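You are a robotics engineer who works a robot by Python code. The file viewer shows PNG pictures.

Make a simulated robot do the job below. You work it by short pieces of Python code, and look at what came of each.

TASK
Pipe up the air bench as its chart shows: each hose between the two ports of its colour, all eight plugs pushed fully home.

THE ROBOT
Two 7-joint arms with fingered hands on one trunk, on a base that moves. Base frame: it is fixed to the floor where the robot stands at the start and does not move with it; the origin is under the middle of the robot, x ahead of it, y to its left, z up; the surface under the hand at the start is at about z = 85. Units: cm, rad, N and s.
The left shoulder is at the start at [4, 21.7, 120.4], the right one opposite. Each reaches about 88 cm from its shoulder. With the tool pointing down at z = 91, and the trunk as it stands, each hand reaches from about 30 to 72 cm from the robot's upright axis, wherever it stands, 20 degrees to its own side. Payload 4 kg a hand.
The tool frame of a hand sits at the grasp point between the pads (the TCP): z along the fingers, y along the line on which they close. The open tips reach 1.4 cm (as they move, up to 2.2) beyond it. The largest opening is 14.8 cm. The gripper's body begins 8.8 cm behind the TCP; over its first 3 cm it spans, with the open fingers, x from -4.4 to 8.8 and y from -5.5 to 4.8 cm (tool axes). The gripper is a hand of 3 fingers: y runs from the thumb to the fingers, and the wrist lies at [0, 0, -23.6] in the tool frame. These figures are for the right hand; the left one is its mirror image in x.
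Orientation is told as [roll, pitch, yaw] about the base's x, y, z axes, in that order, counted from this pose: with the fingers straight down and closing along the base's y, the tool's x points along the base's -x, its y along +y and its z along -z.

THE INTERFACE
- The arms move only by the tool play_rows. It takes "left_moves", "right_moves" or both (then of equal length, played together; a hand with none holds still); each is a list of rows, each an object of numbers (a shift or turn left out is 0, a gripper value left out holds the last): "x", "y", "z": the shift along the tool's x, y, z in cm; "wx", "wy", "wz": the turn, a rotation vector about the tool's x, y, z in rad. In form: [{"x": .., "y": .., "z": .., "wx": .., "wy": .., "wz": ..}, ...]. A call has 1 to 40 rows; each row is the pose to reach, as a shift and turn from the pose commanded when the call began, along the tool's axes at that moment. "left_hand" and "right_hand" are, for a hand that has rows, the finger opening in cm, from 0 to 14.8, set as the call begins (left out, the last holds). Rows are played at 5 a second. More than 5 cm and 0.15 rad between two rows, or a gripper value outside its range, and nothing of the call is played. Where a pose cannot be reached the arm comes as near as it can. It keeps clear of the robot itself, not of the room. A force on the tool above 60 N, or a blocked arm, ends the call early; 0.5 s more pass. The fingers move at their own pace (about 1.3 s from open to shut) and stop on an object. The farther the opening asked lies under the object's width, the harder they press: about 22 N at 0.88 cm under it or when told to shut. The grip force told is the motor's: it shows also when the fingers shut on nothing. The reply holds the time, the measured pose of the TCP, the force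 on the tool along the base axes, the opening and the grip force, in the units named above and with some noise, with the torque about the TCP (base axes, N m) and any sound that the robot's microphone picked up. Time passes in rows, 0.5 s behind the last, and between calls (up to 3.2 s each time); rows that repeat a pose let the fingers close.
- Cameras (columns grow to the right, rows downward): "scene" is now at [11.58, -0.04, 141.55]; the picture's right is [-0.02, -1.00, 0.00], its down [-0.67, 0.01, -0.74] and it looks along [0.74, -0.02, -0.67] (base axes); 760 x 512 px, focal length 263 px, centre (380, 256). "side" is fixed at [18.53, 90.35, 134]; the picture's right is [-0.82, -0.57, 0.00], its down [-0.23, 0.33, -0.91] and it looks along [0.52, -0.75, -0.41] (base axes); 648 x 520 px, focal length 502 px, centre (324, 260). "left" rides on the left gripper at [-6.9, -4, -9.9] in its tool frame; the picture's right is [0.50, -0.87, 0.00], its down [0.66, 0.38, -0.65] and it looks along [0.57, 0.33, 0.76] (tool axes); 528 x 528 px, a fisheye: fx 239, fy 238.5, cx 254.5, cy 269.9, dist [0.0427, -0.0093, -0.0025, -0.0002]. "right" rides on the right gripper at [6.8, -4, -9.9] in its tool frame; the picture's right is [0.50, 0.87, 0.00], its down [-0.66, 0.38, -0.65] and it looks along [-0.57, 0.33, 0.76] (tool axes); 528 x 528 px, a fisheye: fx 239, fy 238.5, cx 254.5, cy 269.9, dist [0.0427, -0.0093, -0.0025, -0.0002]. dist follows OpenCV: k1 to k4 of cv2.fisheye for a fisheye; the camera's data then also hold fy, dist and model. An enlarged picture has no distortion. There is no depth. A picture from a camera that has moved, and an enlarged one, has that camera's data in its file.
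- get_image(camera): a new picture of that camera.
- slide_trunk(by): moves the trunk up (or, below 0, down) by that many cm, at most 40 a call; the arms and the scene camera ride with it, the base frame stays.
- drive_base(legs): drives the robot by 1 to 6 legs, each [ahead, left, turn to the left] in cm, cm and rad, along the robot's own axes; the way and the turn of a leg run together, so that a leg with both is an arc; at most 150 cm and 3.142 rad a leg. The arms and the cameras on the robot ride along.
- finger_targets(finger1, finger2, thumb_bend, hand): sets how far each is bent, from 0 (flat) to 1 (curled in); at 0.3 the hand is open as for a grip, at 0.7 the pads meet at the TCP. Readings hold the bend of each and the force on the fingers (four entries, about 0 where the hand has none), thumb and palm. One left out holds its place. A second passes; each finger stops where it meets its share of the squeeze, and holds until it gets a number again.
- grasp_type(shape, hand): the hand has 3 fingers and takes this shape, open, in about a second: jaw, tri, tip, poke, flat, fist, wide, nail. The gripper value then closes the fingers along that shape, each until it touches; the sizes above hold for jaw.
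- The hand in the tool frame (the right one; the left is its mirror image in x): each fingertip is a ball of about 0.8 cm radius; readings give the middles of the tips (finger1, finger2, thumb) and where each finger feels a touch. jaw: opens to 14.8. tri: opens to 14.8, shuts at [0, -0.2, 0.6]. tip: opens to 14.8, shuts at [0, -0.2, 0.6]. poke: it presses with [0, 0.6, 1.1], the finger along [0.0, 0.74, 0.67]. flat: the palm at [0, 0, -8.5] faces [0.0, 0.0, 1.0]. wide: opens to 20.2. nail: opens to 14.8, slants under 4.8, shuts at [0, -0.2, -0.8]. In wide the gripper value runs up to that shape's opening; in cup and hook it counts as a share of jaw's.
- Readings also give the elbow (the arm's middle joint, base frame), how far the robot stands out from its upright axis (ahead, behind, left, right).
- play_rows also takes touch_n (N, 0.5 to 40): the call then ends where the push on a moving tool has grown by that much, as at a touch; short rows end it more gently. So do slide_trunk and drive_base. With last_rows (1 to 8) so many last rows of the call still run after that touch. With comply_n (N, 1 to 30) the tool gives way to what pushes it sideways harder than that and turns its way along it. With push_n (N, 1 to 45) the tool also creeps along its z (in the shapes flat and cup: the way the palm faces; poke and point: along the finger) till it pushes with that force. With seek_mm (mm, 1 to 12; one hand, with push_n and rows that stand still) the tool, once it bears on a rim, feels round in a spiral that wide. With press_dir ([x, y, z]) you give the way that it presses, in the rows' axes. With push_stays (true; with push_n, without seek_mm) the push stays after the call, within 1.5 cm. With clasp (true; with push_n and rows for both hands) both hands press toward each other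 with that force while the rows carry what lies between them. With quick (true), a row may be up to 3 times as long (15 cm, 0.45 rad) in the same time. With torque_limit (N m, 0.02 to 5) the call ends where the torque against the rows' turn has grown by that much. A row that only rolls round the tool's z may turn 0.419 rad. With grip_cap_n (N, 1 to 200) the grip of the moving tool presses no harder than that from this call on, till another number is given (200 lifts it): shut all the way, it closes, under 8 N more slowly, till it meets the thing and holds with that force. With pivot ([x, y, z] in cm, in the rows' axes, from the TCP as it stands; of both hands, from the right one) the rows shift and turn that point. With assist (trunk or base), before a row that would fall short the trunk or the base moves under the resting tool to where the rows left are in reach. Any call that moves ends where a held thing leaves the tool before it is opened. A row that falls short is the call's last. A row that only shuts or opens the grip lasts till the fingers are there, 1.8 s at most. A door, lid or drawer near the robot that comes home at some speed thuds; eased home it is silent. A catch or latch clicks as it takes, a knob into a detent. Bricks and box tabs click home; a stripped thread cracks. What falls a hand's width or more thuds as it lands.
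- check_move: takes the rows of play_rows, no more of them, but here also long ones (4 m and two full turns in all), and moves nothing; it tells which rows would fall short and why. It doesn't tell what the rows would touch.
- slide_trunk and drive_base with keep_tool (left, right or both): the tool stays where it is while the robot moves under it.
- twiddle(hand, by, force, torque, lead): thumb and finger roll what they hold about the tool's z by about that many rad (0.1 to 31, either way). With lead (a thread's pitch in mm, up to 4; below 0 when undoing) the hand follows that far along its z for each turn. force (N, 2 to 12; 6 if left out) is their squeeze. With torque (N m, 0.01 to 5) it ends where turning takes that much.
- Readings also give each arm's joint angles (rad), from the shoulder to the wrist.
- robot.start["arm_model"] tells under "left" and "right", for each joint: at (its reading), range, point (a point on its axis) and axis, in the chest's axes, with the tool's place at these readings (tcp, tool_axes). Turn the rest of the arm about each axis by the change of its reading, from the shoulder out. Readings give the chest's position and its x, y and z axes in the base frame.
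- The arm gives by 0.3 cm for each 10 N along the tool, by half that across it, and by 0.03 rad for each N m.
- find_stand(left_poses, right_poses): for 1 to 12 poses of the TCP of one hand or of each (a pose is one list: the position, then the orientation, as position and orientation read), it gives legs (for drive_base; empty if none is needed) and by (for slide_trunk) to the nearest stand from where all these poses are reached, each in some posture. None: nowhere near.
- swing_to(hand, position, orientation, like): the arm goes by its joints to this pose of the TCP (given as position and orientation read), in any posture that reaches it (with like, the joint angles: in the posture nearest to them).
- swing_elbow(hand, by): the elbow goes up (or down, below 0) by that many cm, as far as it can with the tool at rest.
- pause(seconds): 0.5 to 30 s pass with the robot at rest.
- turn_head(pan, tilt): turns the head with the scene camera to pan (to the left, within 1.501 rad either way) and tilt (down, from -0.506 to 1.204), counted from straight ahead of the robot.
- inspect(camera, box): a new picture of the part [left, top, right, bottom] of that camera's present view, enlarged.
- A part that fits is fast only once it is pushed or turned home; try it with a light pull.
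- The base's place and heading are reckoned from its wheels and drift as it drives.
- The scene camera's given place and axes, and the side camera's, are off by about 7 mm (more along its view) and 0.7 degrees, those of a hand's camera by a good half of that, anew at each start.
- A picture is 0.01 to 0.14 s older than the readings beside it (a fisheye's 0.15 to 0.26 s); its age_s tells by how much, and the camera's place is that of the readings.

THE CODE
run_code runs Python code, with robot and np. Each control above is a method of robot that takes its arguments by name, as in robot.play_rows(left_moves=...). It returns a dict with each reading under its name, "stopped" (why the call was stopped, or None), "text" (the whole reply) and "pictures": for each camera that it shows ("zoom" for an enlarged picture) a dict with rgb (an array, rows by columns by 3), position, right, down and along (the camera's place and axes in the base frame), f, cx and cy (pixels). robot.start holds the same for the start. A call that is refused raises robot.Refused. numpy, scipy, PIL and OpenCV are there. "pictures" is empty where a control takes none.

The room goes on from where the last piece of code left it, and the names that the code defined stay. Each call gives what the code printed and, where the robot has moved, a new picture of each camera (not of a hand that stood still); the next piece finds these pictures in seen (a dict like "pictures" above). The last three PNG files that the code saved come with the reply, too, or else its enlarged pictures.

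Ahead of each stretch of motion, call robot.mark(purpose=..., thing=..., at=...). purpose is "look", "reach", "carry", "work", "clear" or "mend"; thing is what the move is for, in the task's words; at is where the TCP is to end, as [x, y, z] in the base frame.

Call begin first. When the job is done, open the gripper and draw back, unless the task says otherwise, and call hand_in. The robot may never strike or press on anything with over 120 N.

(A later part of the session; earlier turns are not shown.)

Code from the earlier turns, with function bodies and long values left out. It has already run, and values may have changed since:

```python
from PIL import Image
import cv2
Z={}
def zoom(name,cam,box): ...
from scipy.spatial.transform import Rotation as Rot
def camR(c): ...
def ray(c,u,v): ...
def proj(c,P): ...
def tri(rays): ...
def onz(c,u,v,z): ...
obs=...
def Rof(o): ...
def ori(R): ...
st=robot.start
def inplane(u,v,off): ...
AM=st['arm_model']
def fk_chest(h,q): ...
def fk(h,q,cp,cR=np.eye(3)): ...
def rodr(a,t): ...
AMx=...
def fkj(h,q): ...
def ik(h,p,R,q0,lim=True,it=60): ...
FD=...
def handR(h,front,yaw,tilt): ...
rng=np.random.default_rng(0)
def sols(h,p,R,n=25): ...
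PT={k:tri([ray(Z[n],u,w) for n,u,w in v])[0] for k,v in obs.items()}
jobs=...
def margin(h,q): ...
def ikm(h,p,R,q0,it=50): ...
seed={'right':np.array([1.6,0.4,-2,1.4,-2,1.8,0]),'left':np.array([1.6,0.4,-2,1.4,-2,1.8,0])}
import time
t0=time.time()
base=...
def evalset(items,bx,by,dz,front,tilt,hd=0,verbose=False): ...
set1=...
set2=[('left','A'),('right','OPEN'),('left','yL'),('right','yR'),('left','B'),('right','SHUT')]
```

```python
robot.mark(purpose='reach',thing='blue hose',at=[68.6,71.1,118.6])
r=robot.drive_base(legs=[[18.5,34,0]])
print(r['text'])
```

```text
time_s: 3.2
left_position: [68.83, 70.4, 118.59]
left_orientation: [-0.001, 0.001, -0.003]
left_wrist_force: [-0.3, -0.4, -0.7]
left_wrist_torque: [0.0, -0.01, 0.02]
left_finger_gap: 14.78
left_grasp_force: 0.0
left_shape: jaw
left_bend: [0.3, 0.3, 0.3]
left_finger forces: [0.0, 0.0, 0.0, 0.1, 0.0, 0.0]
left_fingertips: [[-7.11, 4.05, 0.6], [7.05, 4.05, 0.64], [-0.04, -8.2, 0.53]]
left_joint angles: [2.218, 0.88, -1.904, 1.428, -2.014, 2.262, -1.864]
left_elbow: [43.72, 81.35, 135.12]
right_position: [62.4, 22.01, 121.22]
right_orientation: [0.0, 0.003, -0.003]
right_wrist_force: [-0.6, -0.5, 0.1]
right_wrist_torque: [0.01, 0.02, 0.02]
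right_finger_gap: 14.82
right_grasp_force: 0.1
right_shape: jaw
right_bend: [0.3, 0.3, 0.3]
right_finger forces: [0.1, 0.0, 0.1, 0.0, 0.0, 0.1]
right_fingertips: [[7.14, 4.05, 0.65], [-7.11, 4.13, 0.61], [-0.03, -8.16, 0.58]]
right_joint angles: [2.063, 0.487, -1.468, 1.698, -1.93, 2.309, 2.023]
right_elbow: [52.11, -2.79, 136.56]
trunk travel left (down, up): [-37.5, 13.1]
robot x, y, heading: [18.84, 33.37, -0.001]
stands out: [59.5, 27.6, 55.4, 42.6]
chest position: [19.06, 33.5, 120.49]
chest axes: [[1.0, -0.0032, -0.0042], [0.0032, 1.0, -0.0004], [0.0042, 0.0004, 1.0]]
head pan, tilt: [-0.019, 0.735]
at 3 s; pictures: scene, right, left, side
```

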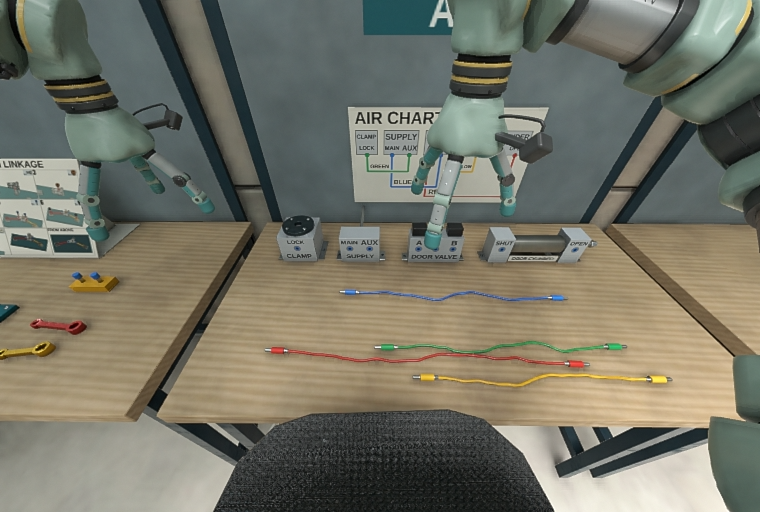

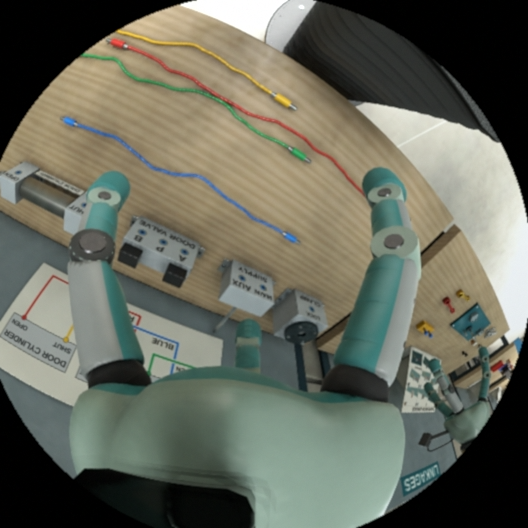

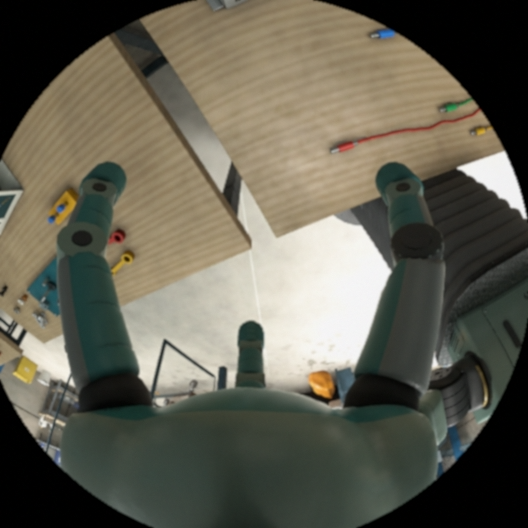

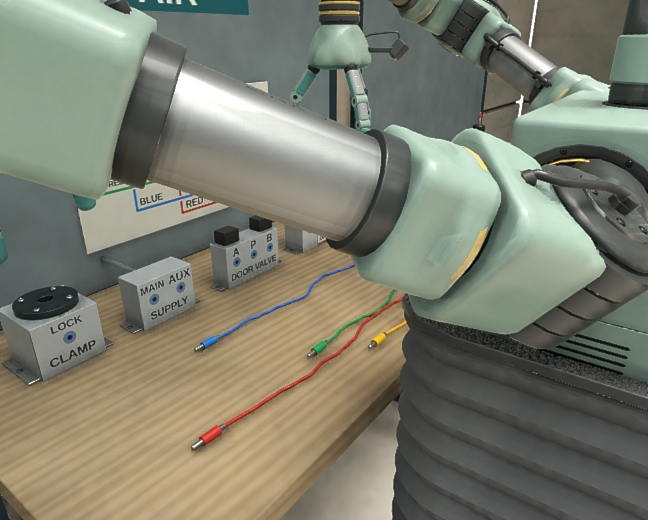

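```python
for i in range(3):
    g=robot.get_image(camera='right');c=g['pictures']['right'];print(c['position'],np.round(c['along'],4).tolist(),g.get('right_position'),g.get('time_s'))
print(g.keys(),g['text'])
for i in range(2):
    z=robot.inspect(camera='right',box=[120,200,210,290]);c=z['pictures']['zoom'];print({a:(np.round(b,4).tolist() if a not in('rgb','model') else 0) for a,b in c.items()})
z=robot.inspect(camera='left',box=[320,120,380,180]);c=z['pictures']['zoom'];print({a:(np.round(b,4).tolist() if a not in('rgb','model') else 0) for a,b in c.items()})
z=robot.inspect(camera='scene',box=[270,205,396,280]);c=z['pictures']['zoom'];print({a:(np.round(b,4).tolist() if a not in('rgb','model') else 0) for a,b in c.items()})
```

```text
[ 55.44  18.   131.15] [0.5664, 0.3243, -0.7576] None None
[ 55.44  18.   131.15] [0.5664, 0.3243, -0.7576] None None
[ 55.44  18.   131.15] [0.5664, 0.3243, -0.7576] None None
dict_keys(['stopped', 'text', 'taken', 'pictures']) taken
{'position': [55.44, 18.0, 131.15], 'right': [-0.4978, 0.8672, -0.0009], 'down': [0.6568, 0.3777, 0.6527], 'along': [0.5664, 0.3243, -0.7576], 'f': 1169.4, 'cx': 748.5, 'cy': 404.3, 'age_s': 0.213, 'rgb': 0}
{'position': [55.44, 18.0, 131.15], 'right': [-0.4978, 0.8672, -0.0009], 'down': [0.6568, 0.3777, 0.6527], 'along': [0.5664, 0.3243, -0.7576], 'f': 1169.4, 'cx': 748.5, 'cy': 404.3, 'age_s': 0.213, 'rgb': 0}
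{'position': [75.86, 66.27, 128.57], 'right': [-0.5022, -0.8647, 0.0], 'down': [-0.6535, 0.3795, 0.6549], 'along': [-0.5663, 0.3289, -0.7558], 'f': 1357.5, 'cx': -383.7, 'cy': 1074.4, 'age_s': 0.243, 'rgb': 0}
{'position': [30.19, 33.26, 141.55], 'right': [-0.023, -0.9997, 0.0005], 'down': [-0.6738, 0.0152, -0.7388], 'along': [0.7386, -0.0173, -0.674], 'f': 1588.3, 'cx': 663.5, 'cy': 337.4, 'age_s': 0.032, 'rgb': 0}
at 3 s; pictures: 023_zoom.png, 024_zoom.png, 025_zoom.png
```

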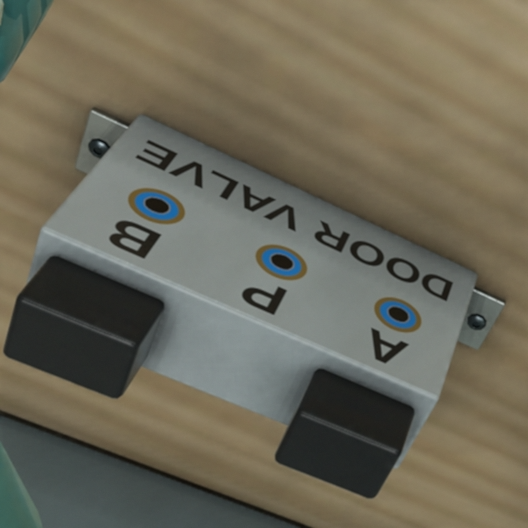

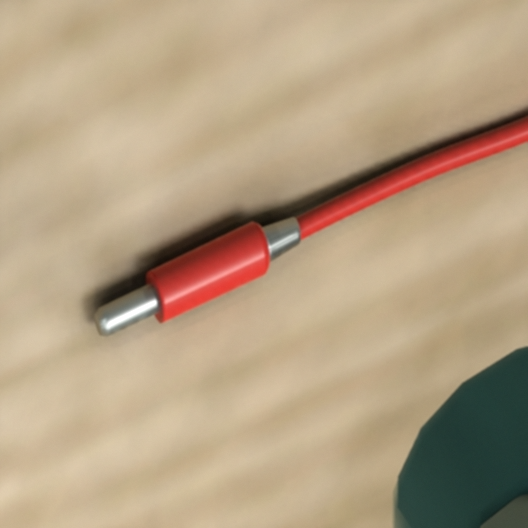

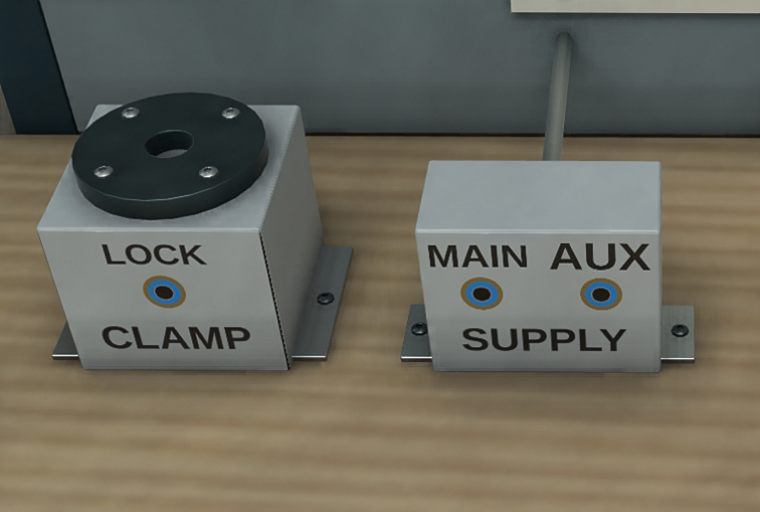

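```python
SZ={'scene':(760,512),'side':(648,520),'left':(528,528),'right':(528,528)}
CAL={k:np.zeros(6) for k in SZ}
def corr(c,cam,x=None):
    x=CAL[cam] if x is None else x
    R=camR(c);U,_,Vt=np.linalg.svd(R);R=U@Vt
    R2=R@Rot.from_rotvec(x[3:]).as_matrix()
    d=dict(c);d['position']=np.array(c['position'])+R@x[:3];d['right'],d['down'],d['along']=R2.T
    return d
def full(cam): return robot.get_image(camera=cam)['pictures'][cam]
def zoomat(cam,c0,P,half_cm,minhalf=None):
    cc=corr(c0,cam);uv=proj(cc,P);W,H=SZ[cam]
    if (np.array(P)-cc['position'])@cc['along']<0: return None
    if not(8<uv[0]<W-8 and 8<uv[1]<H-8): return None
    if cam in('left','right') and np.hypot(uv[0]-254.5,uv[1]-269.9)>285: return None
    hh=max(c0['f']*half_cm/np.linalg.norm(np.array(P)-cc['position']),minhalf or H/12)
    box=[max(0,uv[0]-hh),max(0,uv[1]-hh),min(W,uv[0]+hh),min(H,uv[1]+hh)]
    try: return robot.inspect(camera=cam,box=[int(round(b)) for b in box])['pictures']['zoom']
    except robot.Refused as e: print('refused',e);return None
HUE={'b':(100,118),'g':(55,85),'r':(172,7),'y':(19,31)}
def cmask(rgb,col,smin=None):
    hsv=cv2.cvtColor(cv2.GaussianBlur(np.ascontiguousarray(rgb),(0,0),0.8),cv2.COLOR_RGB2HSV);h,s,v=[hsv[...,i].astype(int) for i in range(3)]
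    a,b=HUE[col];m=((h>=a)&(h<=b)) if a<b else ((h>=a)|(h<=b))
    sm=smin or {'b':90,'g':110,'r':135,'y':165}[col]
    return (m&(s>sm)&(v>40)).astype(np.uint8)
def comps(m,amin=30):
    n,lab,stt,cen=cv2.connectedComponentsWithStats(m)
    return [(lab==i,stt[i,4],cen[i]) for i in range(1,n) if stt[i,4]>=amin]
def hullof(mask):
    ys,xs=np.nonzero(mask);return cv2.convexHull(np.c_[xs,ys].astype(np.int32))[:,0,:].astype(float)+0.5
def polyc(H):
    M=cv2.moments(H.astype(np.float32));return np.array([M['m10'],M['m01']])/max(M['m00'],1e-6),M['m00']
def scale_at(cc,P):
    return cc['f']/((np.array(P)-cc['position'])@cc['along'])
def findport(c,cam,P,tol=2.0):
    cc=corr(c,cam);uv=proj(cc,P);s=scale_at(cc,P);best=None
    for m,a,cen in comps(cmask(c['rgb'],'b',70),15):
        H=hullof(m);ce,A=polyc(H);d=np.linalg.norm(ce-uv)
        if d<tol*s and 0.15*s*s<A<3.5*s*s and a<0.92*A+5 and (best is None or d<best[0]): best=(d,ce,H)
    return best
def findplug(c,cam,P,col,tol=2.5):
    cc=corr(c,cam);uv=proj(cc,P);s=scale_at(cc,P);best=None
    m0=cv2.morphologyEx(cmask(c['rgb'],col),cv2.MORPH_CLOSE,np.ones((3,3),np.uint8))
    for m,a,cen in comps(m0,50):
        H=hullof(m);ce,A=polyc(H);d=np.linalg.norm(ce-uv)
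        if d<tol*s and 1.8*s*s<A<11*s*s and (best is None or d<best[0]): best=(d,ce,H)
    return best
PORTS=['LOCK','MAIN','AUX','A','P','B','SHUT','OPEN'];PLUGS=['bL','gL','rL','yL','bR','gR','rR','yR']
OBS=[]
def thumb(c,H,ce,txt,half=None):
    im=np.ascontiguousarray(c['rgb']).copy()
    cv2.polylines(im,[np.round(H-0.5).astype(np.int32)],True,(255,0,255),1)
    hs=int(half or max(40,np.abs(H-ce).max()*1.8));im=cv2.copyMakeBorder(im,hs,hs,hs,hs,0)
    x,y=int(ce[0]),int(ce[1]);t=cv2.resize(im[max(y,0):max(y,0)+2*hs,max(x,0):max(x,0)+2*hs],(160,160),interpolation=cv2.INTER_AREA)
    cv2.putText(t,txt,(2,12),0,0.4,(255,255,255),1);return t
def sheet(ts,name='sheet.png',n=6):
    if not ts:return
    ts=ts+[np.zeros_like(ts[0])]*((-len(ts))%n)
    Image.fromarray(np.vstack([np.hstack(ts[i:i+n]) for i in range(0,len(ts),n)])).save(name)
def collect(tag,cams,names,stand=1,show=True):
    ts=[];new=[]
    for cam in cams:
        c0=full(cam)
        for k in names:
            c=zoomat(cam,c0,PT[k],4.0)
            if c is None: continue
            b=findport(c,cam,PT[k]) if k in PORTS else findplug(c,cam,PT[k],k[0])
            if b is None: continue
            new.append(dict(tag=tag,cam=cam,name=k,c={a:v for a,v in c.items() if a!='rgb'},uv=b[1],H=b[2],stand=stand))
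            ts.append(thumb(c,b[2],b[1],f'{len(OBS)+len(new)-1} {cam} {k}'))
    OBS.extend(new)
    if show: sheet(ts)
    return new
# start views
ts=[]
for k,v in obs.items():
    for n,u,w in v:
        cam='scene' if n[0]=='s' else 'side';c=Z[n]
        b=findport(c,cam,PT[k]) if k in PORTS else findplug(c,cam,PT[k],k[0])
        if b is None: print('miss',k,n);continue
        OBS.append(dict(tag='start',cam=cam,name=k,c={a:v for a,v in c.items() if a!='rgb'},uv=b[1],H=b[2],stand=0));ts.append(thumb(c,b[2],b[1],f'{len(OBS)-1} {cam} {k}'))
sheet(ts,'s0.png',8)
new=collect('stand1',['scene','right','left'],PORTS+PLUGS)
print(len(new))
```

```text
32
at 3 s; pictures: s0.png, sheet.png
```

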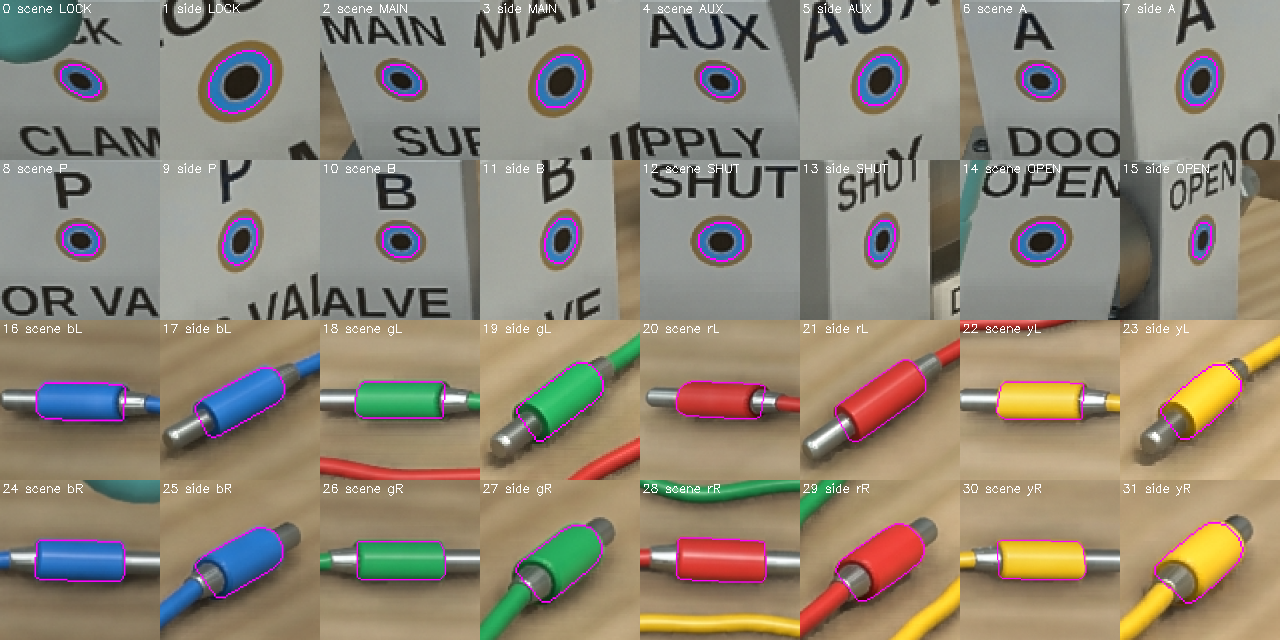

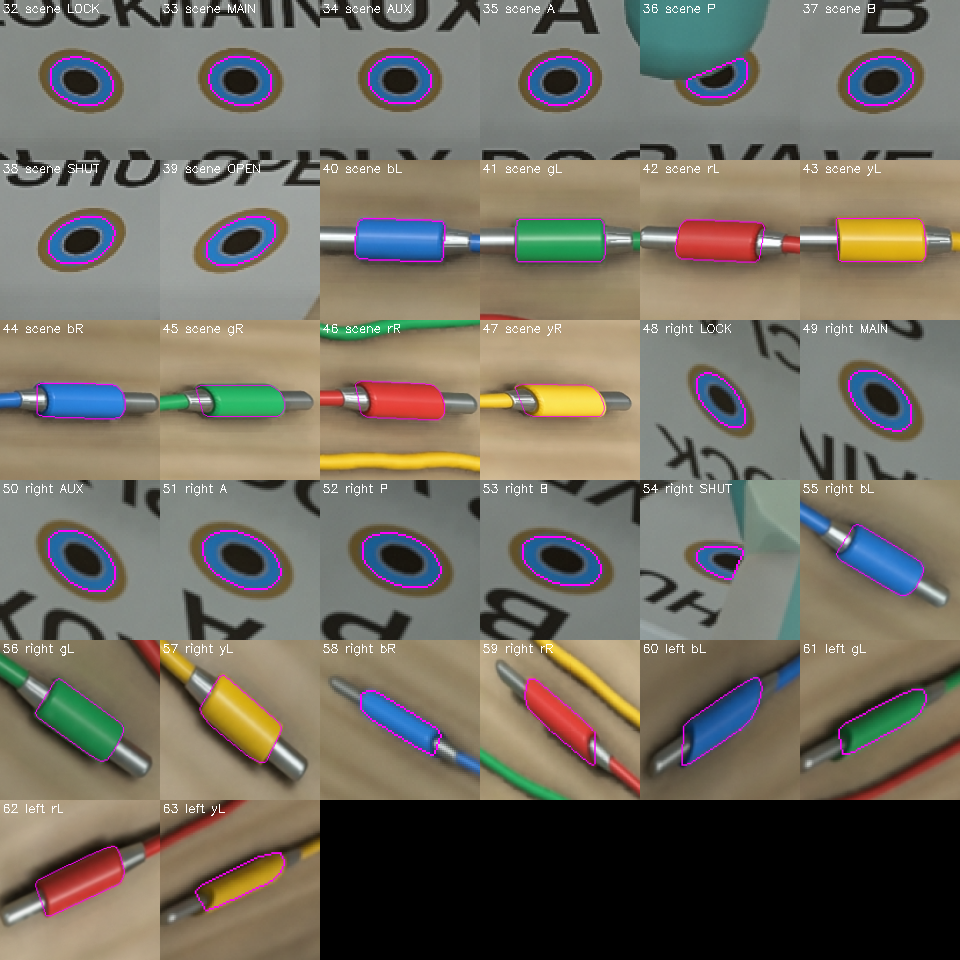

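```python
BAD={36,54}
ANG=np.arange(16)*np.pi/8;DIRS=np.c_[np.cos(ANG),np.sin(ANG)]
CA=np.arange(24)*np.pi/12
def cylpts(C,u,rad,L):
    a=np.cross(u,[0,0,1.]);a/=np.linalg.norm(a);b=np.cross(u,a)
    ring=rad*(np.outer(np.cos(CA),a)+np.outer(np.sin(CA),b))
    return np.vstack([C+u*L/2+ring,C-u*L/2+ring])
def orth(R):
    U,_,Vt=np.linalg.svd(R);return U@Vt
def pin(c,R,p,X):
    q=(X-p)@R;return np.c_[c['cx']+c['f']*q[:,0]/q[:,2],c['cy']+c['f']*q[:,1]/q[:,2]]
def rv(v):
    t=np.linalg.norm(v);return np.eye(3) if t<1e-12 else rodr(np.array(v)/t,t)
YAW={k:(np.pi/2 if k[1]=='L' else -np.pi/2)-0.04 for k in PLUGS}
GL=dict(zp=89.8,zs=85.5,rad=0.7,L=3.0)
STAND={0:np.zeros(3),1:np.zeros(3)};REF=1;NOISE={}
def ba(verbose=True,zs_prior=None):
    ob=[o for i,o in enumerate(OBS) if i not in BAD]
    names=sorted({o['name'] for o in ob});tags=sorted({(o['tag'],o['cam']) for o in ob if o['cam']!='side'});stands=[s for s in sorted({o['stand'] for o in ob}) if s!=REF]
    x0=[];idx={};pri=[]
    def add(key,val,mean=None,sig=None):
        idx[key]=slice(len(x0),len(x0)+len(val))
        for j,v in enumerate(val):
            if sig is not None: pri.append((len(x0),mean[j],sig[j]))
            x0.append(v)
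    for cam in SZ:
        s=[0.5,0.5,0.7,.01,.01,.01] if cam in('scene','side') else [0.3,0.3,0.4,.006,.006,.006]
        add(('cal',cam),CAL[cam],np.zeros(6),s)
    for t in tags: add(('n',)+t,NOISE.get(t,np.zeros(6)),np.zeros(6),[.05]*3+[.0015]*3)
    for s in stands: add(('s',s),STAND.get(s,np.zeros(3)),np.zeros(3),[.7,.7,.01])
    for k in names:
        if k in PORTS: add(k,list(PT[k][:2]))
        else: add(k,list(PT[k][:2])+[YAW[k]])
    add('g',[GL['zp'],GL['zs'],GL['rad'],GL['L']],[90,zs_prior[0] if zs_prior else 85.7,.7,3],[3,zs_prior[1] if zs_prior else 3,.1,.2])
    for o in ob:
        if 'R' not in o: o['R']=orth(camR(o['c']));o['sup']=(o['H']@DIRS.T).max(0)
    pi=np.array([p[0] for p in pri]);pm=np.array([p[1] for p in pri]);ps=np.array([p[2] for p in pri])
    def one(o,x):
        R=o['R'];p=np.array(o['c']['position']);cal=x[idx[('cal',o['cam'])]]
        if o['cam']!='side':
            n=x[idx[('n',o['tag'],o['cam'])]];p=p+n[:3];R=rv(n[3:])@R
        p=p+R@cal[:3];R=R@rv(cal[3:])
        if o['stand']!=REF:
            s=x[idx[('s',o['stand'])]];Rz=rv([0,0,s[2]]);c0=np.array([60,15,0.]);p=Rz@(p-c0)+c0+[s[0],s[1],0];R=Rz@R
        g=x[idx['g']];v=x[idx[o['name']]];c=o['c']
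        if o['name'] in PORTS:
            X=np.array([[v[0],v[1],g[0]]]);sc=c['f']/((X[0]-p)@R[:,2])
            return (pin(c,R,p,X)[0]-o['uv'])/np.hypot(0.5,0.01*sc)
        C=np.array([v[0],v[1],g[1]]);sc=c['f']/((C-p)@R[:,2])
        d=(pin(c,R,p,cylpts(C,np.array([np.cos(v[2]),np.sin(v[2]),0]),g[2],g[3]))@DIRS.T).max(0)-o['sup']
        sg=np.hypot(0.8,0.025*sc)*2
        return np.r_[(d[:8]-d[8:])/2/sg,(d[:8]+d[8:]-np.mean(d)*2)/2/sg,np.mean(d)/sg]
    x0=np.array(x0,float)
    lens=[len(one(o,x0)) for o in ob];off=np.r_[0,np.cumsum(lens)]
    def deps(o):
        ks=[('cal',o['cam']),o['name'],'g']
        if o['cam']!='side':ks.append(('n',o['tag'],o['cam']))
        if o['stand']!=REF:ks.append(('s',o['stand']))
        return np.concatenate([np.arange(len(x0))[idx[k]] for k in ks])
    x=x0.copy()
    for it in range(5):
        J=np.zeros((off[-1]+len(pi),len(x)));r=np.zeros(len(J))
        for j,o in enumerate(ob):
            r0=one(o,x);w=1/np.sqrt(max(1,np.sqrt(np.mean(r0**2))/1.5)) if it>1 else 1;r[off[j]:off[j+1]]=r0*w
            for d in deps(o):
                xx=x.copy();xx[d]+=1e-5;J[off[j]:off[j+1],d]=(one(o,xx)-r0)/1e-5*w
        J[off[-1]+np.arange(len(pi)),pi]=1/ps;r[off[-1]:]=(x[pi]-pm)/ps
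        Hs=J.T@J+1e-6*np.eye(len(x));x=x-np.linalg.solve(Hs,J.T@r)
    sd=np.sqrt(np.diag(np.linalg.inv(Hs)))
    g=x[idx['g']];GL.update(zp=g[0],zs=g[1],rad=g[2],L=g[3])
    for cam in SZ: CAL[cam]=x[idx[('cal',cam)]]
    for t in tags: NOISE[t]=x[idx[('n',)+t]]
    for s in stands: STAND[s]=x[idx[('s',s)]]
    for k in names:
        v=x[idx[k]];PT[k]=np.array([v[0],v[1],g[0] if k in PORTS else g[1]])
        if k not in PORTS: YAW[k]=v[2]
    if verbose:
        for cam in SZ: print(cam,CAL[cam][:3],np.degrees(CAL[cam][3:]),'sd',sd[idx[('cal',cam)]][:3],np.degrees(sd[idx[('cal',cam)]][3:]))
        print({s:STAND[s] for s in stands},g,sd[idx['g']])
        for k in names: print(k,PT[k],round(np.degrees(YAW[k]),1) if k in YAW else '',sd[idx[k]][:2])
        e=[np.sqrt(np.mean(one(o,x)**2)) for o in ob];print('rms',np.mean(e),[(next(i for i,a in enumerate(OBS) if a is o),o['cam'],o['name'],round(v,1)) for o,v in zip(ob,e) if v>2])
t0=time.time();ba();print(time.time()-t0)
```

```text
scene [ 0.13  0.45 -0.72] [0.43 0.22 0.26] sd [0.24 0.24 0.3 ] [0.12 0.15 0.14]
side [-0.03  0.21  0.39] [0.1  0.29 0.28] sd [0.34 0.27 0.45] [0.08 0.18 0.11]
left [ 0.06 -0.15  0.23] [-0.16  0.37 -0.21] sd [0.23 0.23 0.28] [0.27 0.18 0.2 ]
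right [ 0.02  0.39 -0.19] [ 0.2  -0.25  0.02] sd [0.25 0.22 0.25] [0.16 0.17 0.18]
{0: array([-0.02, -0.24,  0.01])} [89.65 84.96  0.64  2.75] [0.31 0.31 0.02 0.03]
A [90.01 19.63 89.65]  [0.3  0.28]
AUX [90.56 34.49 89.65]  [0.29 0.25]
B [89.62  9.18 89.65]  [0.31 0.32]
LOCK [91.38 56.6  89.65]  [0.3  0.24]
MAIN [90.79 40.53 89.65]  [0.29 0.24]
OPEN [ 88.23 -27.8   89.65]  [0.38 0.48]
P [89.81 14.39 89.65]  [0.31 0.3 ]
SHUT [89.06 -5.69 89.65]  [0.34 0.38]
bL [77.54 40.01 84.96] 85.9 [0.26 0.22]
bR [ 73.83 -16.57  84.96] -93.4 [0.33 0.41]
gL [60.63 30.5  84.96] 88.4 [0.24 0.23]
gR [ 59.26 -22.2   84.96] -91.5 [0.33 0.44]
rL [60.57 55.75 84.96] 85.4 [0.24 0.21]
rR [ 55.45 -10.86  84.96] -94.6 [0.3  0.38]
yL [53.49 22.43 84.96] 88.0 [0.25 0.25]
yR [ 51.66 -26.23  84.96] -92.6 [0.34 0.46]
rms 0.23860812532401934 []
2.286076307296753
at 3 s; pictures: none, as the robot has not moved
```

```python
robot.mark(purpose='reach',thing='blue hose plugs',at=[77.5,40.0,86.0])
r=robot.finger_targets(hand='left',finger1=0.0,finger2=0.6,thumb_bend=0.6)
r=robot.finger_targets(hand='right',finger1=0.0,finger2=0.6,thumb_bend=0.6)
LAST=r
print(r['text'])
zoom('f1','scene',[400,110,560,250]);zoom('f2','scene',[40,100,240,250]);zoom('f3','side',[260,20,420,150])
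```

```text
time_s: 7.4
left_position: [68.7, 70.2, 118.83]
left_orientation: [-0.003, 0.001, -0.002]
left_wrist_force: [0.1, -0.2, -0.9]
left_mean force: [-0.14, -0.15, 0.05]
left_wrist_torque: [0.02, 0.02, -0.02]
left_finger_gap: 11.47
left_grasp_force: 0.1
left_shape: fingers
left_bend: [0.01, 0.6, 0.6]
left_finger forces: [0.0, 0.0, 0.0, 0.0, 0.1, 0.0]
left_fingertips: [[-9.69, 5.59, -1.37], [2.31, 1.2, 0.57], [-0.02, -2.73, 0.6]]
left_joint angles: [2.222, 0.88, -1.904, 1.433, -2.014, 2.265, -1.859]
left_elbow: [43.54, 81.49, 135.22]
right_position: [62.13, 21.97, 121.24]
right_orientation: [-0.002, 0.003, -0.003]
right_wrist_force: [0.1, 0.4, -0.1]
right_mean force: [-0.02, 0.04, -0.04]
right_wrist_torque: [-0.01, -0.01, 0.02]
right_finger_gap: 11.45
right_grasp_force: 0.0
right_shape: fingers
right_bend: [0.01, 0.59, 0.6]
right_finger forces: [0.0, 0.0, 0.0, 0.0, 0.0, 0.1]
right_fingertips: [[9.69, 5.58, -1.38], [-2.36, 1.27, 0.61], [0.01, -2.68, 0.55]]
right_joint angles: [2.065, 0.489, -1.466, 1.702, -1.929, 2.311, 2.025]
right_elbow: [52.02, -2.9, 136.71]
trunk travel left (down, up): [-37.5, 13.1]
robot x, y, heading: [18.84, 33.37, -0.001]
stands out: [61.1, 27.6, 55.5, 42.6]
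chest position: [19.08, 33.55, 120.49]
chest axes: [[1.0, -0.0032, -0.0044], [0.0032, 1.0, -0.0009], [0.0044, 0.0009, 1.0]]
head pan, tilt: [-0.019, 0.735]
at 7 s; pictures: scene, right, left, side, 065_zoom.png, 066_zoom.png, 067_zoom.png
```

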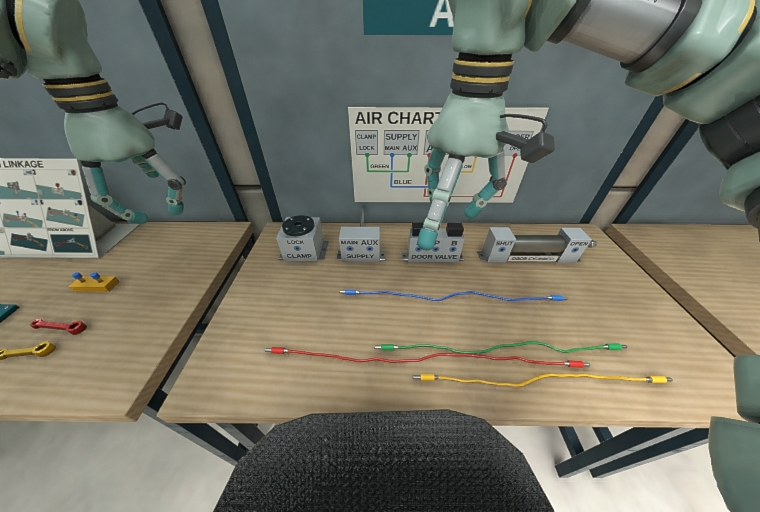

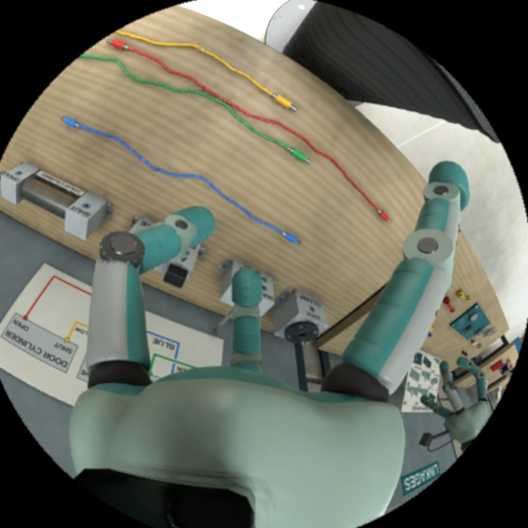

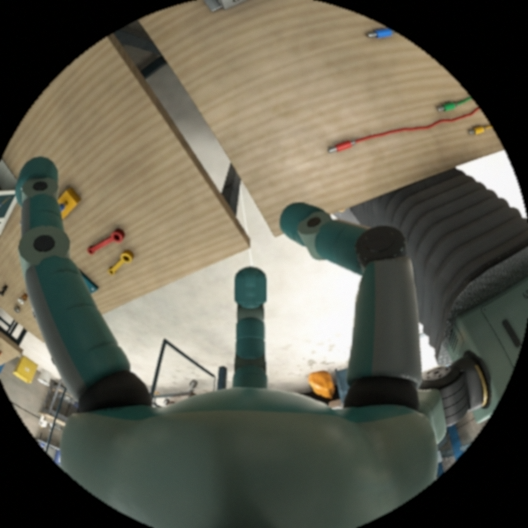

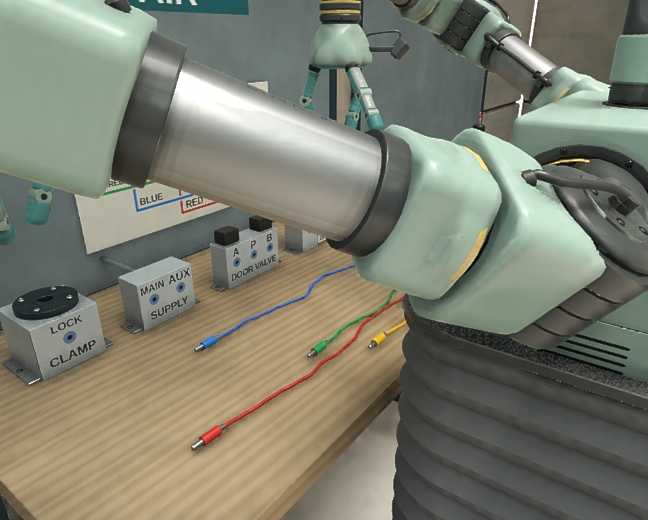

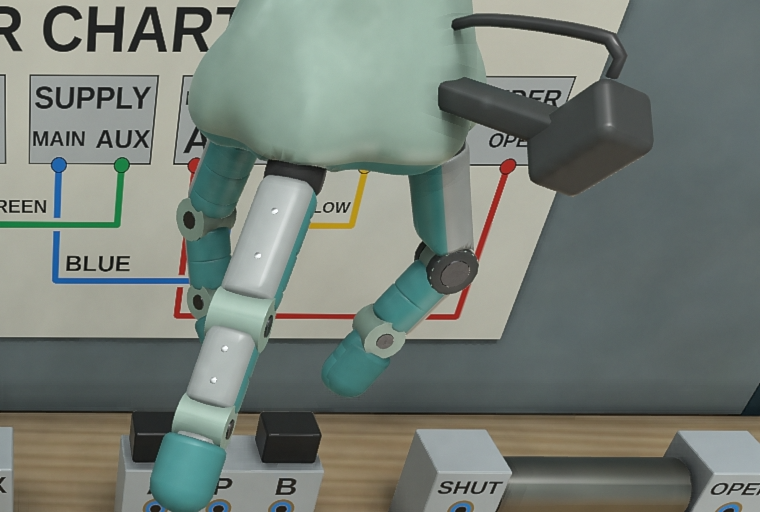

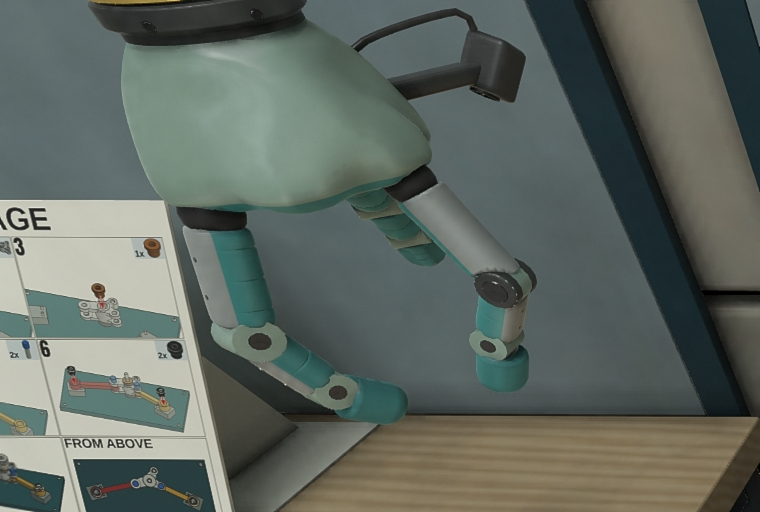

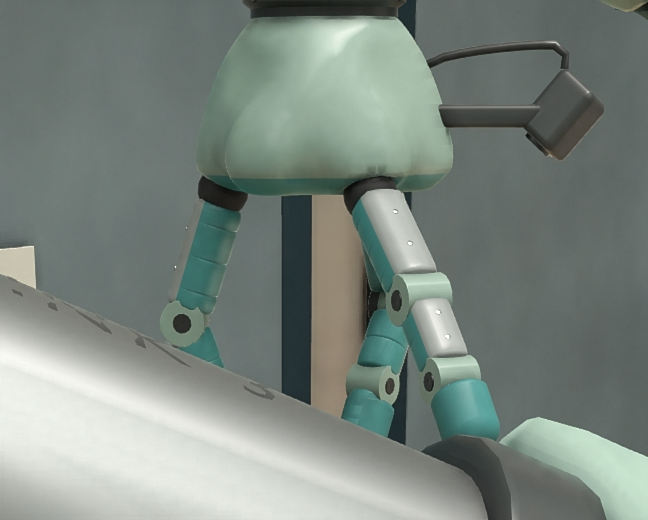

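```python
def pose(h,r=None):
    r=r or LAST;return np.array(r[h+'_position']),Rof(r[h+'_orientation'])
def inpl(c,h,f,u,v,off):
    p,R=pose(h);rad=R@FD[h][f];zt=R[:,2];n=np.cross(rad,zt)
    if n@(c['position']-p)<0:n=-n
    o,d=ray(c,u,v);s=((p+n*off-o)@n)/(d@n);P=o+s*d-p
    return np.array([P@rad,P@zt])
c=corr(Z['f1'],'scene')
p,R=pose('right');print([proj(c,p+R@np.array(t)) for t in LAST['right_fingertips']])
for nm,u,v,off in [('J2',453,271,1.1),('J3',385,342,0.9),('tipend',333,391,0),('pad',330,355,0),('nail',375,385,0)]: print(nm,inpl(c,'right','th',u,v,off))
c=corr(Z['f2'],'scene')
p,R=pose('left');print([proj(c,p+R@np.array(t)) for t in LAST['left_fingertips']])
for nm,u,v,off in [('J2',259,341,1.05),('J3',338,393,0.9),('tipend',408,406,0)]: print(nm,inpl(c,'left','f2',u,v,off))
new=collect('stand1b',['right','left'],PORTS+PLUGS)
for o in new:
    for a in OBS:
        if a['tag']=='stand1' and a['cam']==o['cam'] and a['name']==o['name']:
            f=lambda o:(o['uv']-[o['c']['cx'],o['c']['cy']])/o['c']['f']
            print(o['cam'],o['name'],(f(o)-f(a))*1000)
zoom('f4','right',[130,180,290,340]);zoom('f5','left',[210,170,370,330])
Image.fromarray(np.hstack([Z['f4']['rgb'],Z['f5']['rgb']])).save('tips.png')
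```

```text
[array([173.28, 490.51]), array([227.77, 343.81]), array([337.2 , 371.64])]
J2 [ 5.49 -4.31]
J3 [ 3.86 -1.31]
tipend [2.72 1.48]
pad [ 2.22 -0.22]
nail [4.38 1.22]
[array([407.48, 245.61]), array([366.38, 393.2 ]), array([479.42, 366.16])]
J2 [ 4.85 -3.6 ]
J3 [ 3.69 -0.31]
tipend [1.47 1.99]
right LOCK [ 0.68 -0.66]
right MAIN [3.6  1.11]
right A [12.56  6.  ]
right SHUT [14.49  5.63]
right bL [1.16 1.27]
right gL [1.22 3.99]
right yL [1.43 6.1 ]
right bR [8.21 8.06]
right rR [ 9.38 14.54]
left bL [-21.93   3.85]
left gL [-16.74  -1.3 ]
left rL [-10.96  -2.2 ]
left yL [-15.31  -1.85]
at 7 s; pictures: sheet.png, tips.png
```

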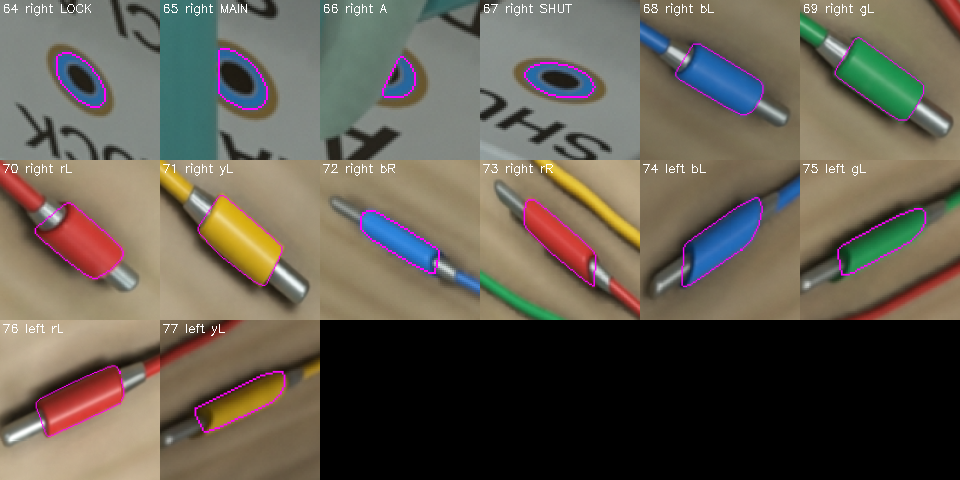

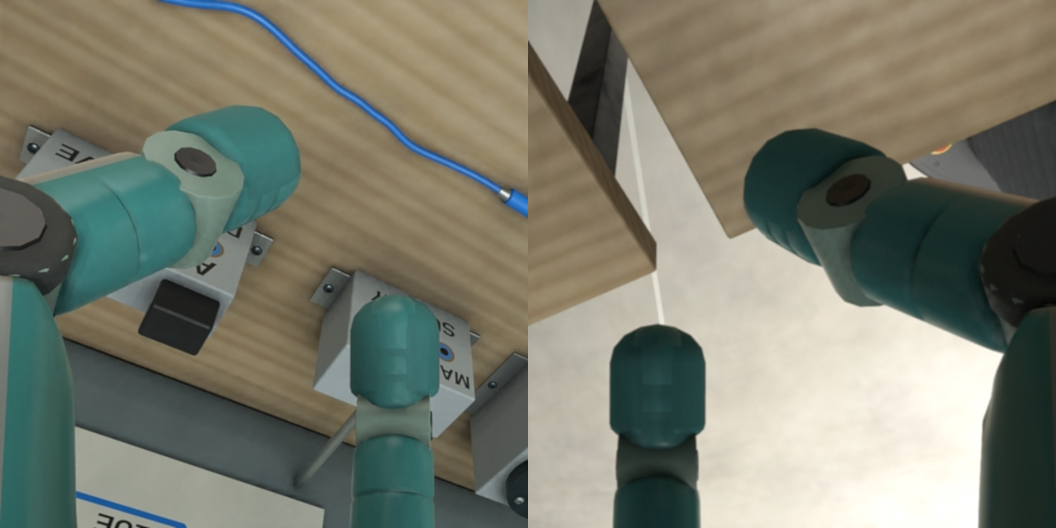

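```python
BAD|={65,66}
from scipy.interpolate import CubicSpline, PchipInterpolator
from scipy.spatial.transform import RotationSpline, Slerp
RC=1.85
def pinch_t(h): return -0.5*RC*FD[h]['f1']+np.array([0,0,0.6])
def pose_for(h,X,yaw,tilt):
    R=handR(h,'f1',yaw,np.radians(tilt));return np.array(X,float)-R@pinch_t(h),R
def densify(wps,N=400):
    P=np.array([w[0] for w in wps]);Rs=Rot.from_matrix([orth(w[1]) for w in wps])
    d=[max(np.linalg.norm(P[i+1]-P[i])/5,(Rs[i].inv()*Rs[i+1]).magnitude()/0.15,1e-3) for i in range(len(P)-1)]
    t=np.r_[0,np.cumsum(d)];s=np.linspace(0,t[-1],N)
    Pd=PchipInterpolator(t,P)(s) if len(P)>2 else P[0]+np.outer(s/t[-1],P[1]-P[0])
    Rd=Slerp(t,Rs)(np.clip(s,0,t[-1]))
    dl=np.maximum(np.linalg.norm(np.diff(Pd,axis=0),axis=1)/5,(Rd[:-1].inv()*Rd[1:]).magnitude()/0.15)+1e-9
    return Pd,Rd,np.r_[0,np.cumsum(dl)]
def ease(n,a=0.25):
    t=(np.arange(n)+0.5)/n;v=np.clip(np.minimum(t,1-t)/a,0,1)*0.85+0.15;return np.cumsum(v)/v.sum()
def torow(p0,R0_,p,R):
    d=R0_.T@(p-p0);w=Rot.from_matrix(R0_.T@R).as_rotvec()
    return dict(x=float(d[0]),y=float(d[1]),z=float(d[2]),wx=float(w[0]),wy=float(w[1]),wz=float(w[2]))
def plan(paths,n=None,speed=0.8,hold=0,nmin=3):
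    D={h:densify([pose(h)]+list(w)) for h,w in paths.items()}
    if n is None:
        L=max(d[2][-1] for d in D.values());n=nmin
        while np.diff(np.r_[0,ease(n)]).max()*L>speed: n+=1
    out={}
    for h,(Pd,Rd,s) in D.items():
        p0,R0_=pose(h);f=np.interp(ease(n)*s[-1],s,np.arange(len(s)));f=np.clip(f,0,len(s)-1)
        Pn=np.array([np.interp(f,np.arange(len(s)),Pd[:,k]) for k in range(3)]).T;Rn=Slerp(np.arange(len(s)),Rd)(f).as_matrix()
        rows=[torow(p0,R0_,p,R) for p,R in zip(Pn,Rn)];out[h+'_moves']=rows+[rows[-1]]*hold
    return out
def brief(r):
    print('t',r['time_s'],'stopped:',r['stopped'])
    for h in ['left','right']:
        p,R=pose(h,r);print(h,'tcp',p,'pinch',p+R@pinch_t(h),'F',r[h+'_wrist_force'],r.get(h+'_mean force',''),'T',r[h+'_wrist_torque'],'q',np.array(r[h+'_joint angles']),'elb',r[h+'_elbow'])
        print('    bend',r[h+'_bend'],'ff',r[h+'_finger forces'],'tips',r[h+'_fingertips'],'grip',r[h+'_grasp_force'])
    known=('time_s','left_','right_','trunk','robot x','stands','chest','head')
    for l in r['text'].split('\n'):
        if not l.startswith(known) or 'touch' in l: print('  >',l)
def play(**k):
    global LAST
    LAST=robot.play_rows(**k);brief(LAST);return LAST
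def uvec(y): return np.array([np.cos(y),np.sin(y),0])
TILT={'left':28,'right':27}
def grasp_pose(h,k,dz=0,back=0.4): return pose_for(h,PT[k]-back*uvec(YAW[k])+[0,0,dz],YAW[k],TILT[h])
hovL=grasp_pose('left','bL',5.5);hovR=grasp_pose('right','bR',5.5)
def mid(h,goal,f,dz):
    p,R=pose(h);return p+(goal[0]-p)*f+[0,0,dz],Slerp([0,1],Rot.from_matrix([R,goal[1]]))(min(1,f*1.1)).as_matrix()
mv=plan({'left':[mid('left',hovL,0.7,4),hovL],'right':[mid('right',hovR,0.7,4),hovR]})
print(len(mv['left_moves']),ori(hovL[1]),ori(hovR[1]))
print(robot.check_move(**mv)['text'])
```

```text
23 [ 0.26 -0.42  0.92] [0.25 0.4  2.09]
every row is in reach
left fingertips at the last pose, as now bent (base frame): [[78.2, 49.5, 97.8], [75.2, 39.6, 90.1], [79.8, 39.2, 90.1]]
right fingertips at the last pose, as now bent (base frame): [[73.4, -26.0, 97.7], [71.7, -15.5, 90.2], [76.3, -15.9, 90.3]]
at 7 s; pictures: scene, side
```

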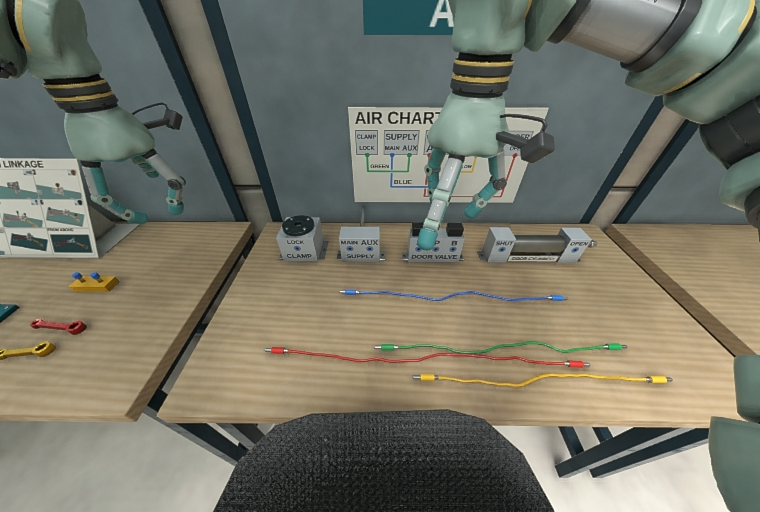

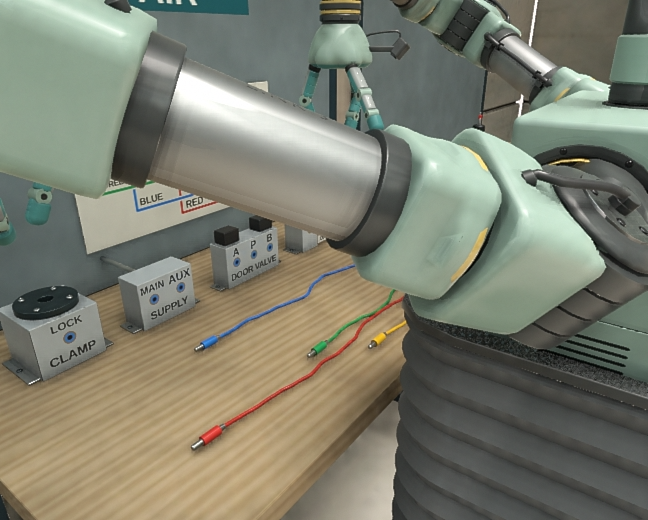

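```python
CT={}
for h in ['left','right']:
    p,R=pose(h,st);c=st['pictures'][h];CT[h]=(R.T@(c['position']-p),R.T@orth(camR(c)));print(h,CT[h][0],np.round(CT[h][1],4))
robot.mark(purpose='reach',thing='blue hose plugs',at=[float(v) for v in hovL[0]])
r=play(**mv)
```

```text
left [-6.95 -3.97 -9.74] [[ 0.5   0.66  0.57]
 [-0.87  0.38  0.33]
 [-0.   -0.65  0.76]]
right [ 6.86 -3.92 -9.82] [[ 0.5  -0.65 -0.57]
 [ 0.87  0.38  0.33]
 [ 0.   -0.65  0.76]]
t 13.3 stopped: None
left tcp [77.64 40.2  91.17] pinch [77.6  39.67 90.2 ] F [-0.2, 0.3, 0.6]  T [0.02, -0.01, -0.01] q [ 1.55 -0.05 -1.87  0.96 -2.44  2.12 -0.31] elb [59.06, 50.31, 118.96]
    bend [0.01, 0.6, 0.6] ff [0.0, 0.0, 0.0, 0.0, 0.1, 0.0] tips [[-9.69, 5.59, -1.37], [2.31, 1.2, 0.57], [-0.02, -2.73, 0.6]] grip 0.0
right tcp [ 73.97 -16.99  91.45] pinch [ 74.   -16.44  90.5 ] F [0.1, -0.7, 0.4]  T [-0.01, -0.03, 0.03] q [ 1.75  0.81 -2.19  1.3  -2.23  1.65 -0.44] elb [49.12, -13.1, 123.68]
    bend [0.01, 0.6, 0.6] ff [0.0, 0.0, 0.1, 0.1, 0.0, 0.0] tips [[9.69, 5.58, -1.38], [-2.36, 1.27, 0.61], [-0.02, -2.61, 0.53]] grip 0.0
  > left joints allow a turn about the tool's z of: [2.793, -3.491]
  > right joints allow a turn about the tool's z of: [3.665, -2.618]
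at 13 s; pictures: scene, right, left, side
```

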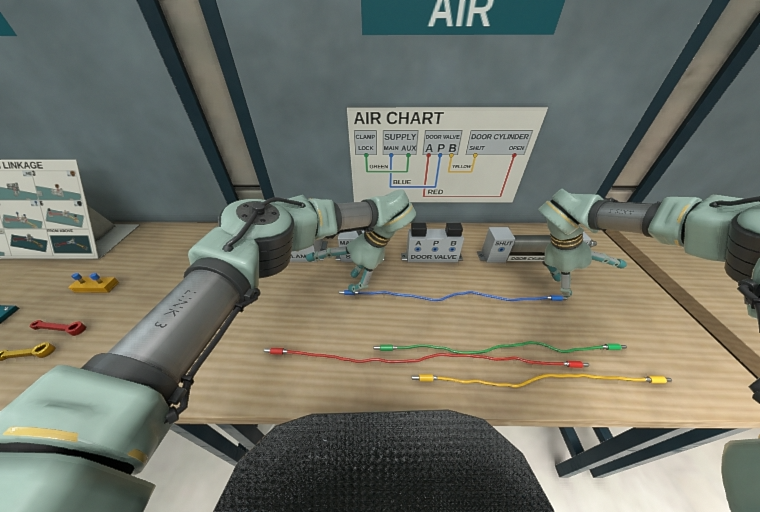

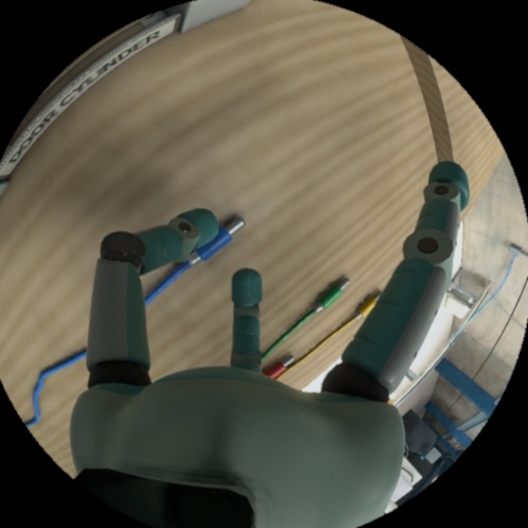

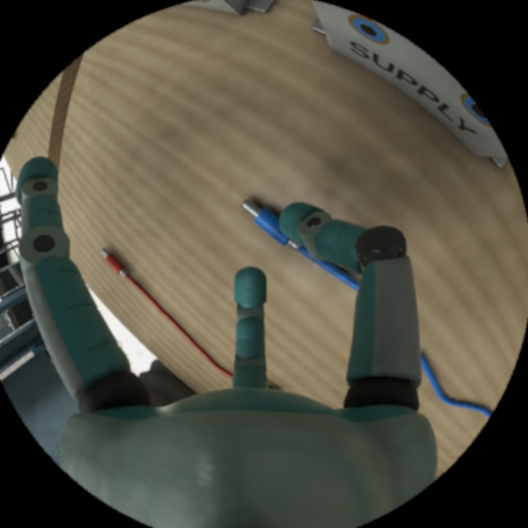

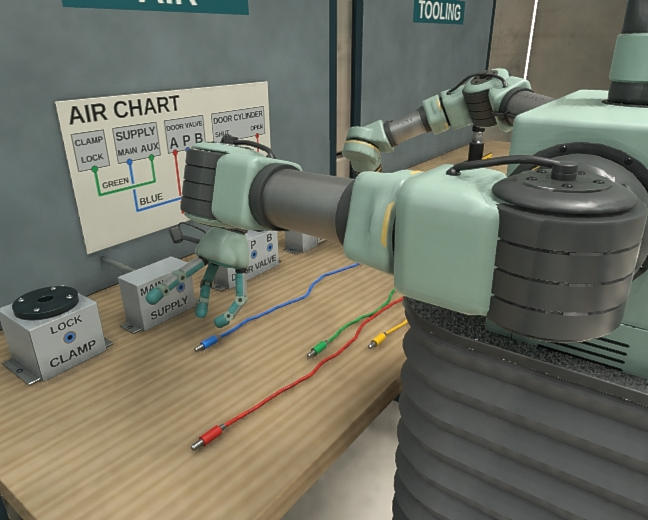

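```python
for h in ['left','right']:
    p,R=pose(h)
    for c in [r['pictures'][h],seen[h],full(h)]:
        print(h,R.T@(c['position']-p),np.round(Rot.from_matrix(CT[h][1].T@R.T@orth(camR(c))).as_rotvec()*1000,1))
new=collect('hov_b',['right','left'],PORTS+PLUGS)
a=zoomat('left',full('left'),PT['bL'],5);b=zoomat('right',full('right'),PT['bR'],5)
def drawplug(c,cam,C,u,im=None,col=(255,255,0)):
    cc=corr(c,cam);im=np.ascontiguousarray(c['rgb']).copy() if im is None else im
    for CC,rad,L in [(C,GL['rad'],GL['L']),(C+u*(GL['L']/2+0.7),0.37,1.4)]:
        q=pin(cc,camR(cc),cc['position'],cylpts(CC,u,rad,L));cv2.polylines(im,[cv2.convexHull(np.round(q-.5).astype(np.int32))],True,col,1)
    return im
def drawtips(c,cam,im,hands=('left','right'),rad=0.8):
    cc=corr(c,cam)
    for h in hands:
        p,R=pose(h)
        for t in LAST[h+'_fingertips']:
            X=p+R@np.array(t)
            if (X-cc['position'])@cc['along']>1:
                uv=proj(cc,X)
                if np.abs(uv).max()<3000: cv2.circle(im,tuple(np.round(uv).astype(int).tolist()),int(rad*scale_at(cc,X)),(255,0,0),1)
    return im
Image.fromarray(np.hstack([drawtips(a,'left',drawplug(a,'left',PT['bL'],uvec(YAW['bL']))),drawtips(b,'right',drawplug(b,'right',PT['bR'],uvec(YAW['bR'])))])).save('hov.png')
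```

```text
Traceback (most recent call last):
  File "code19", line 3, in <module>
    for c in [r['pictures'][h],seen[h],full(h)]:
              ~~~~~~~~~~~~~^^^
KeyError: 'left'
at 13 s; pictures: none, as the robot has not moved
```

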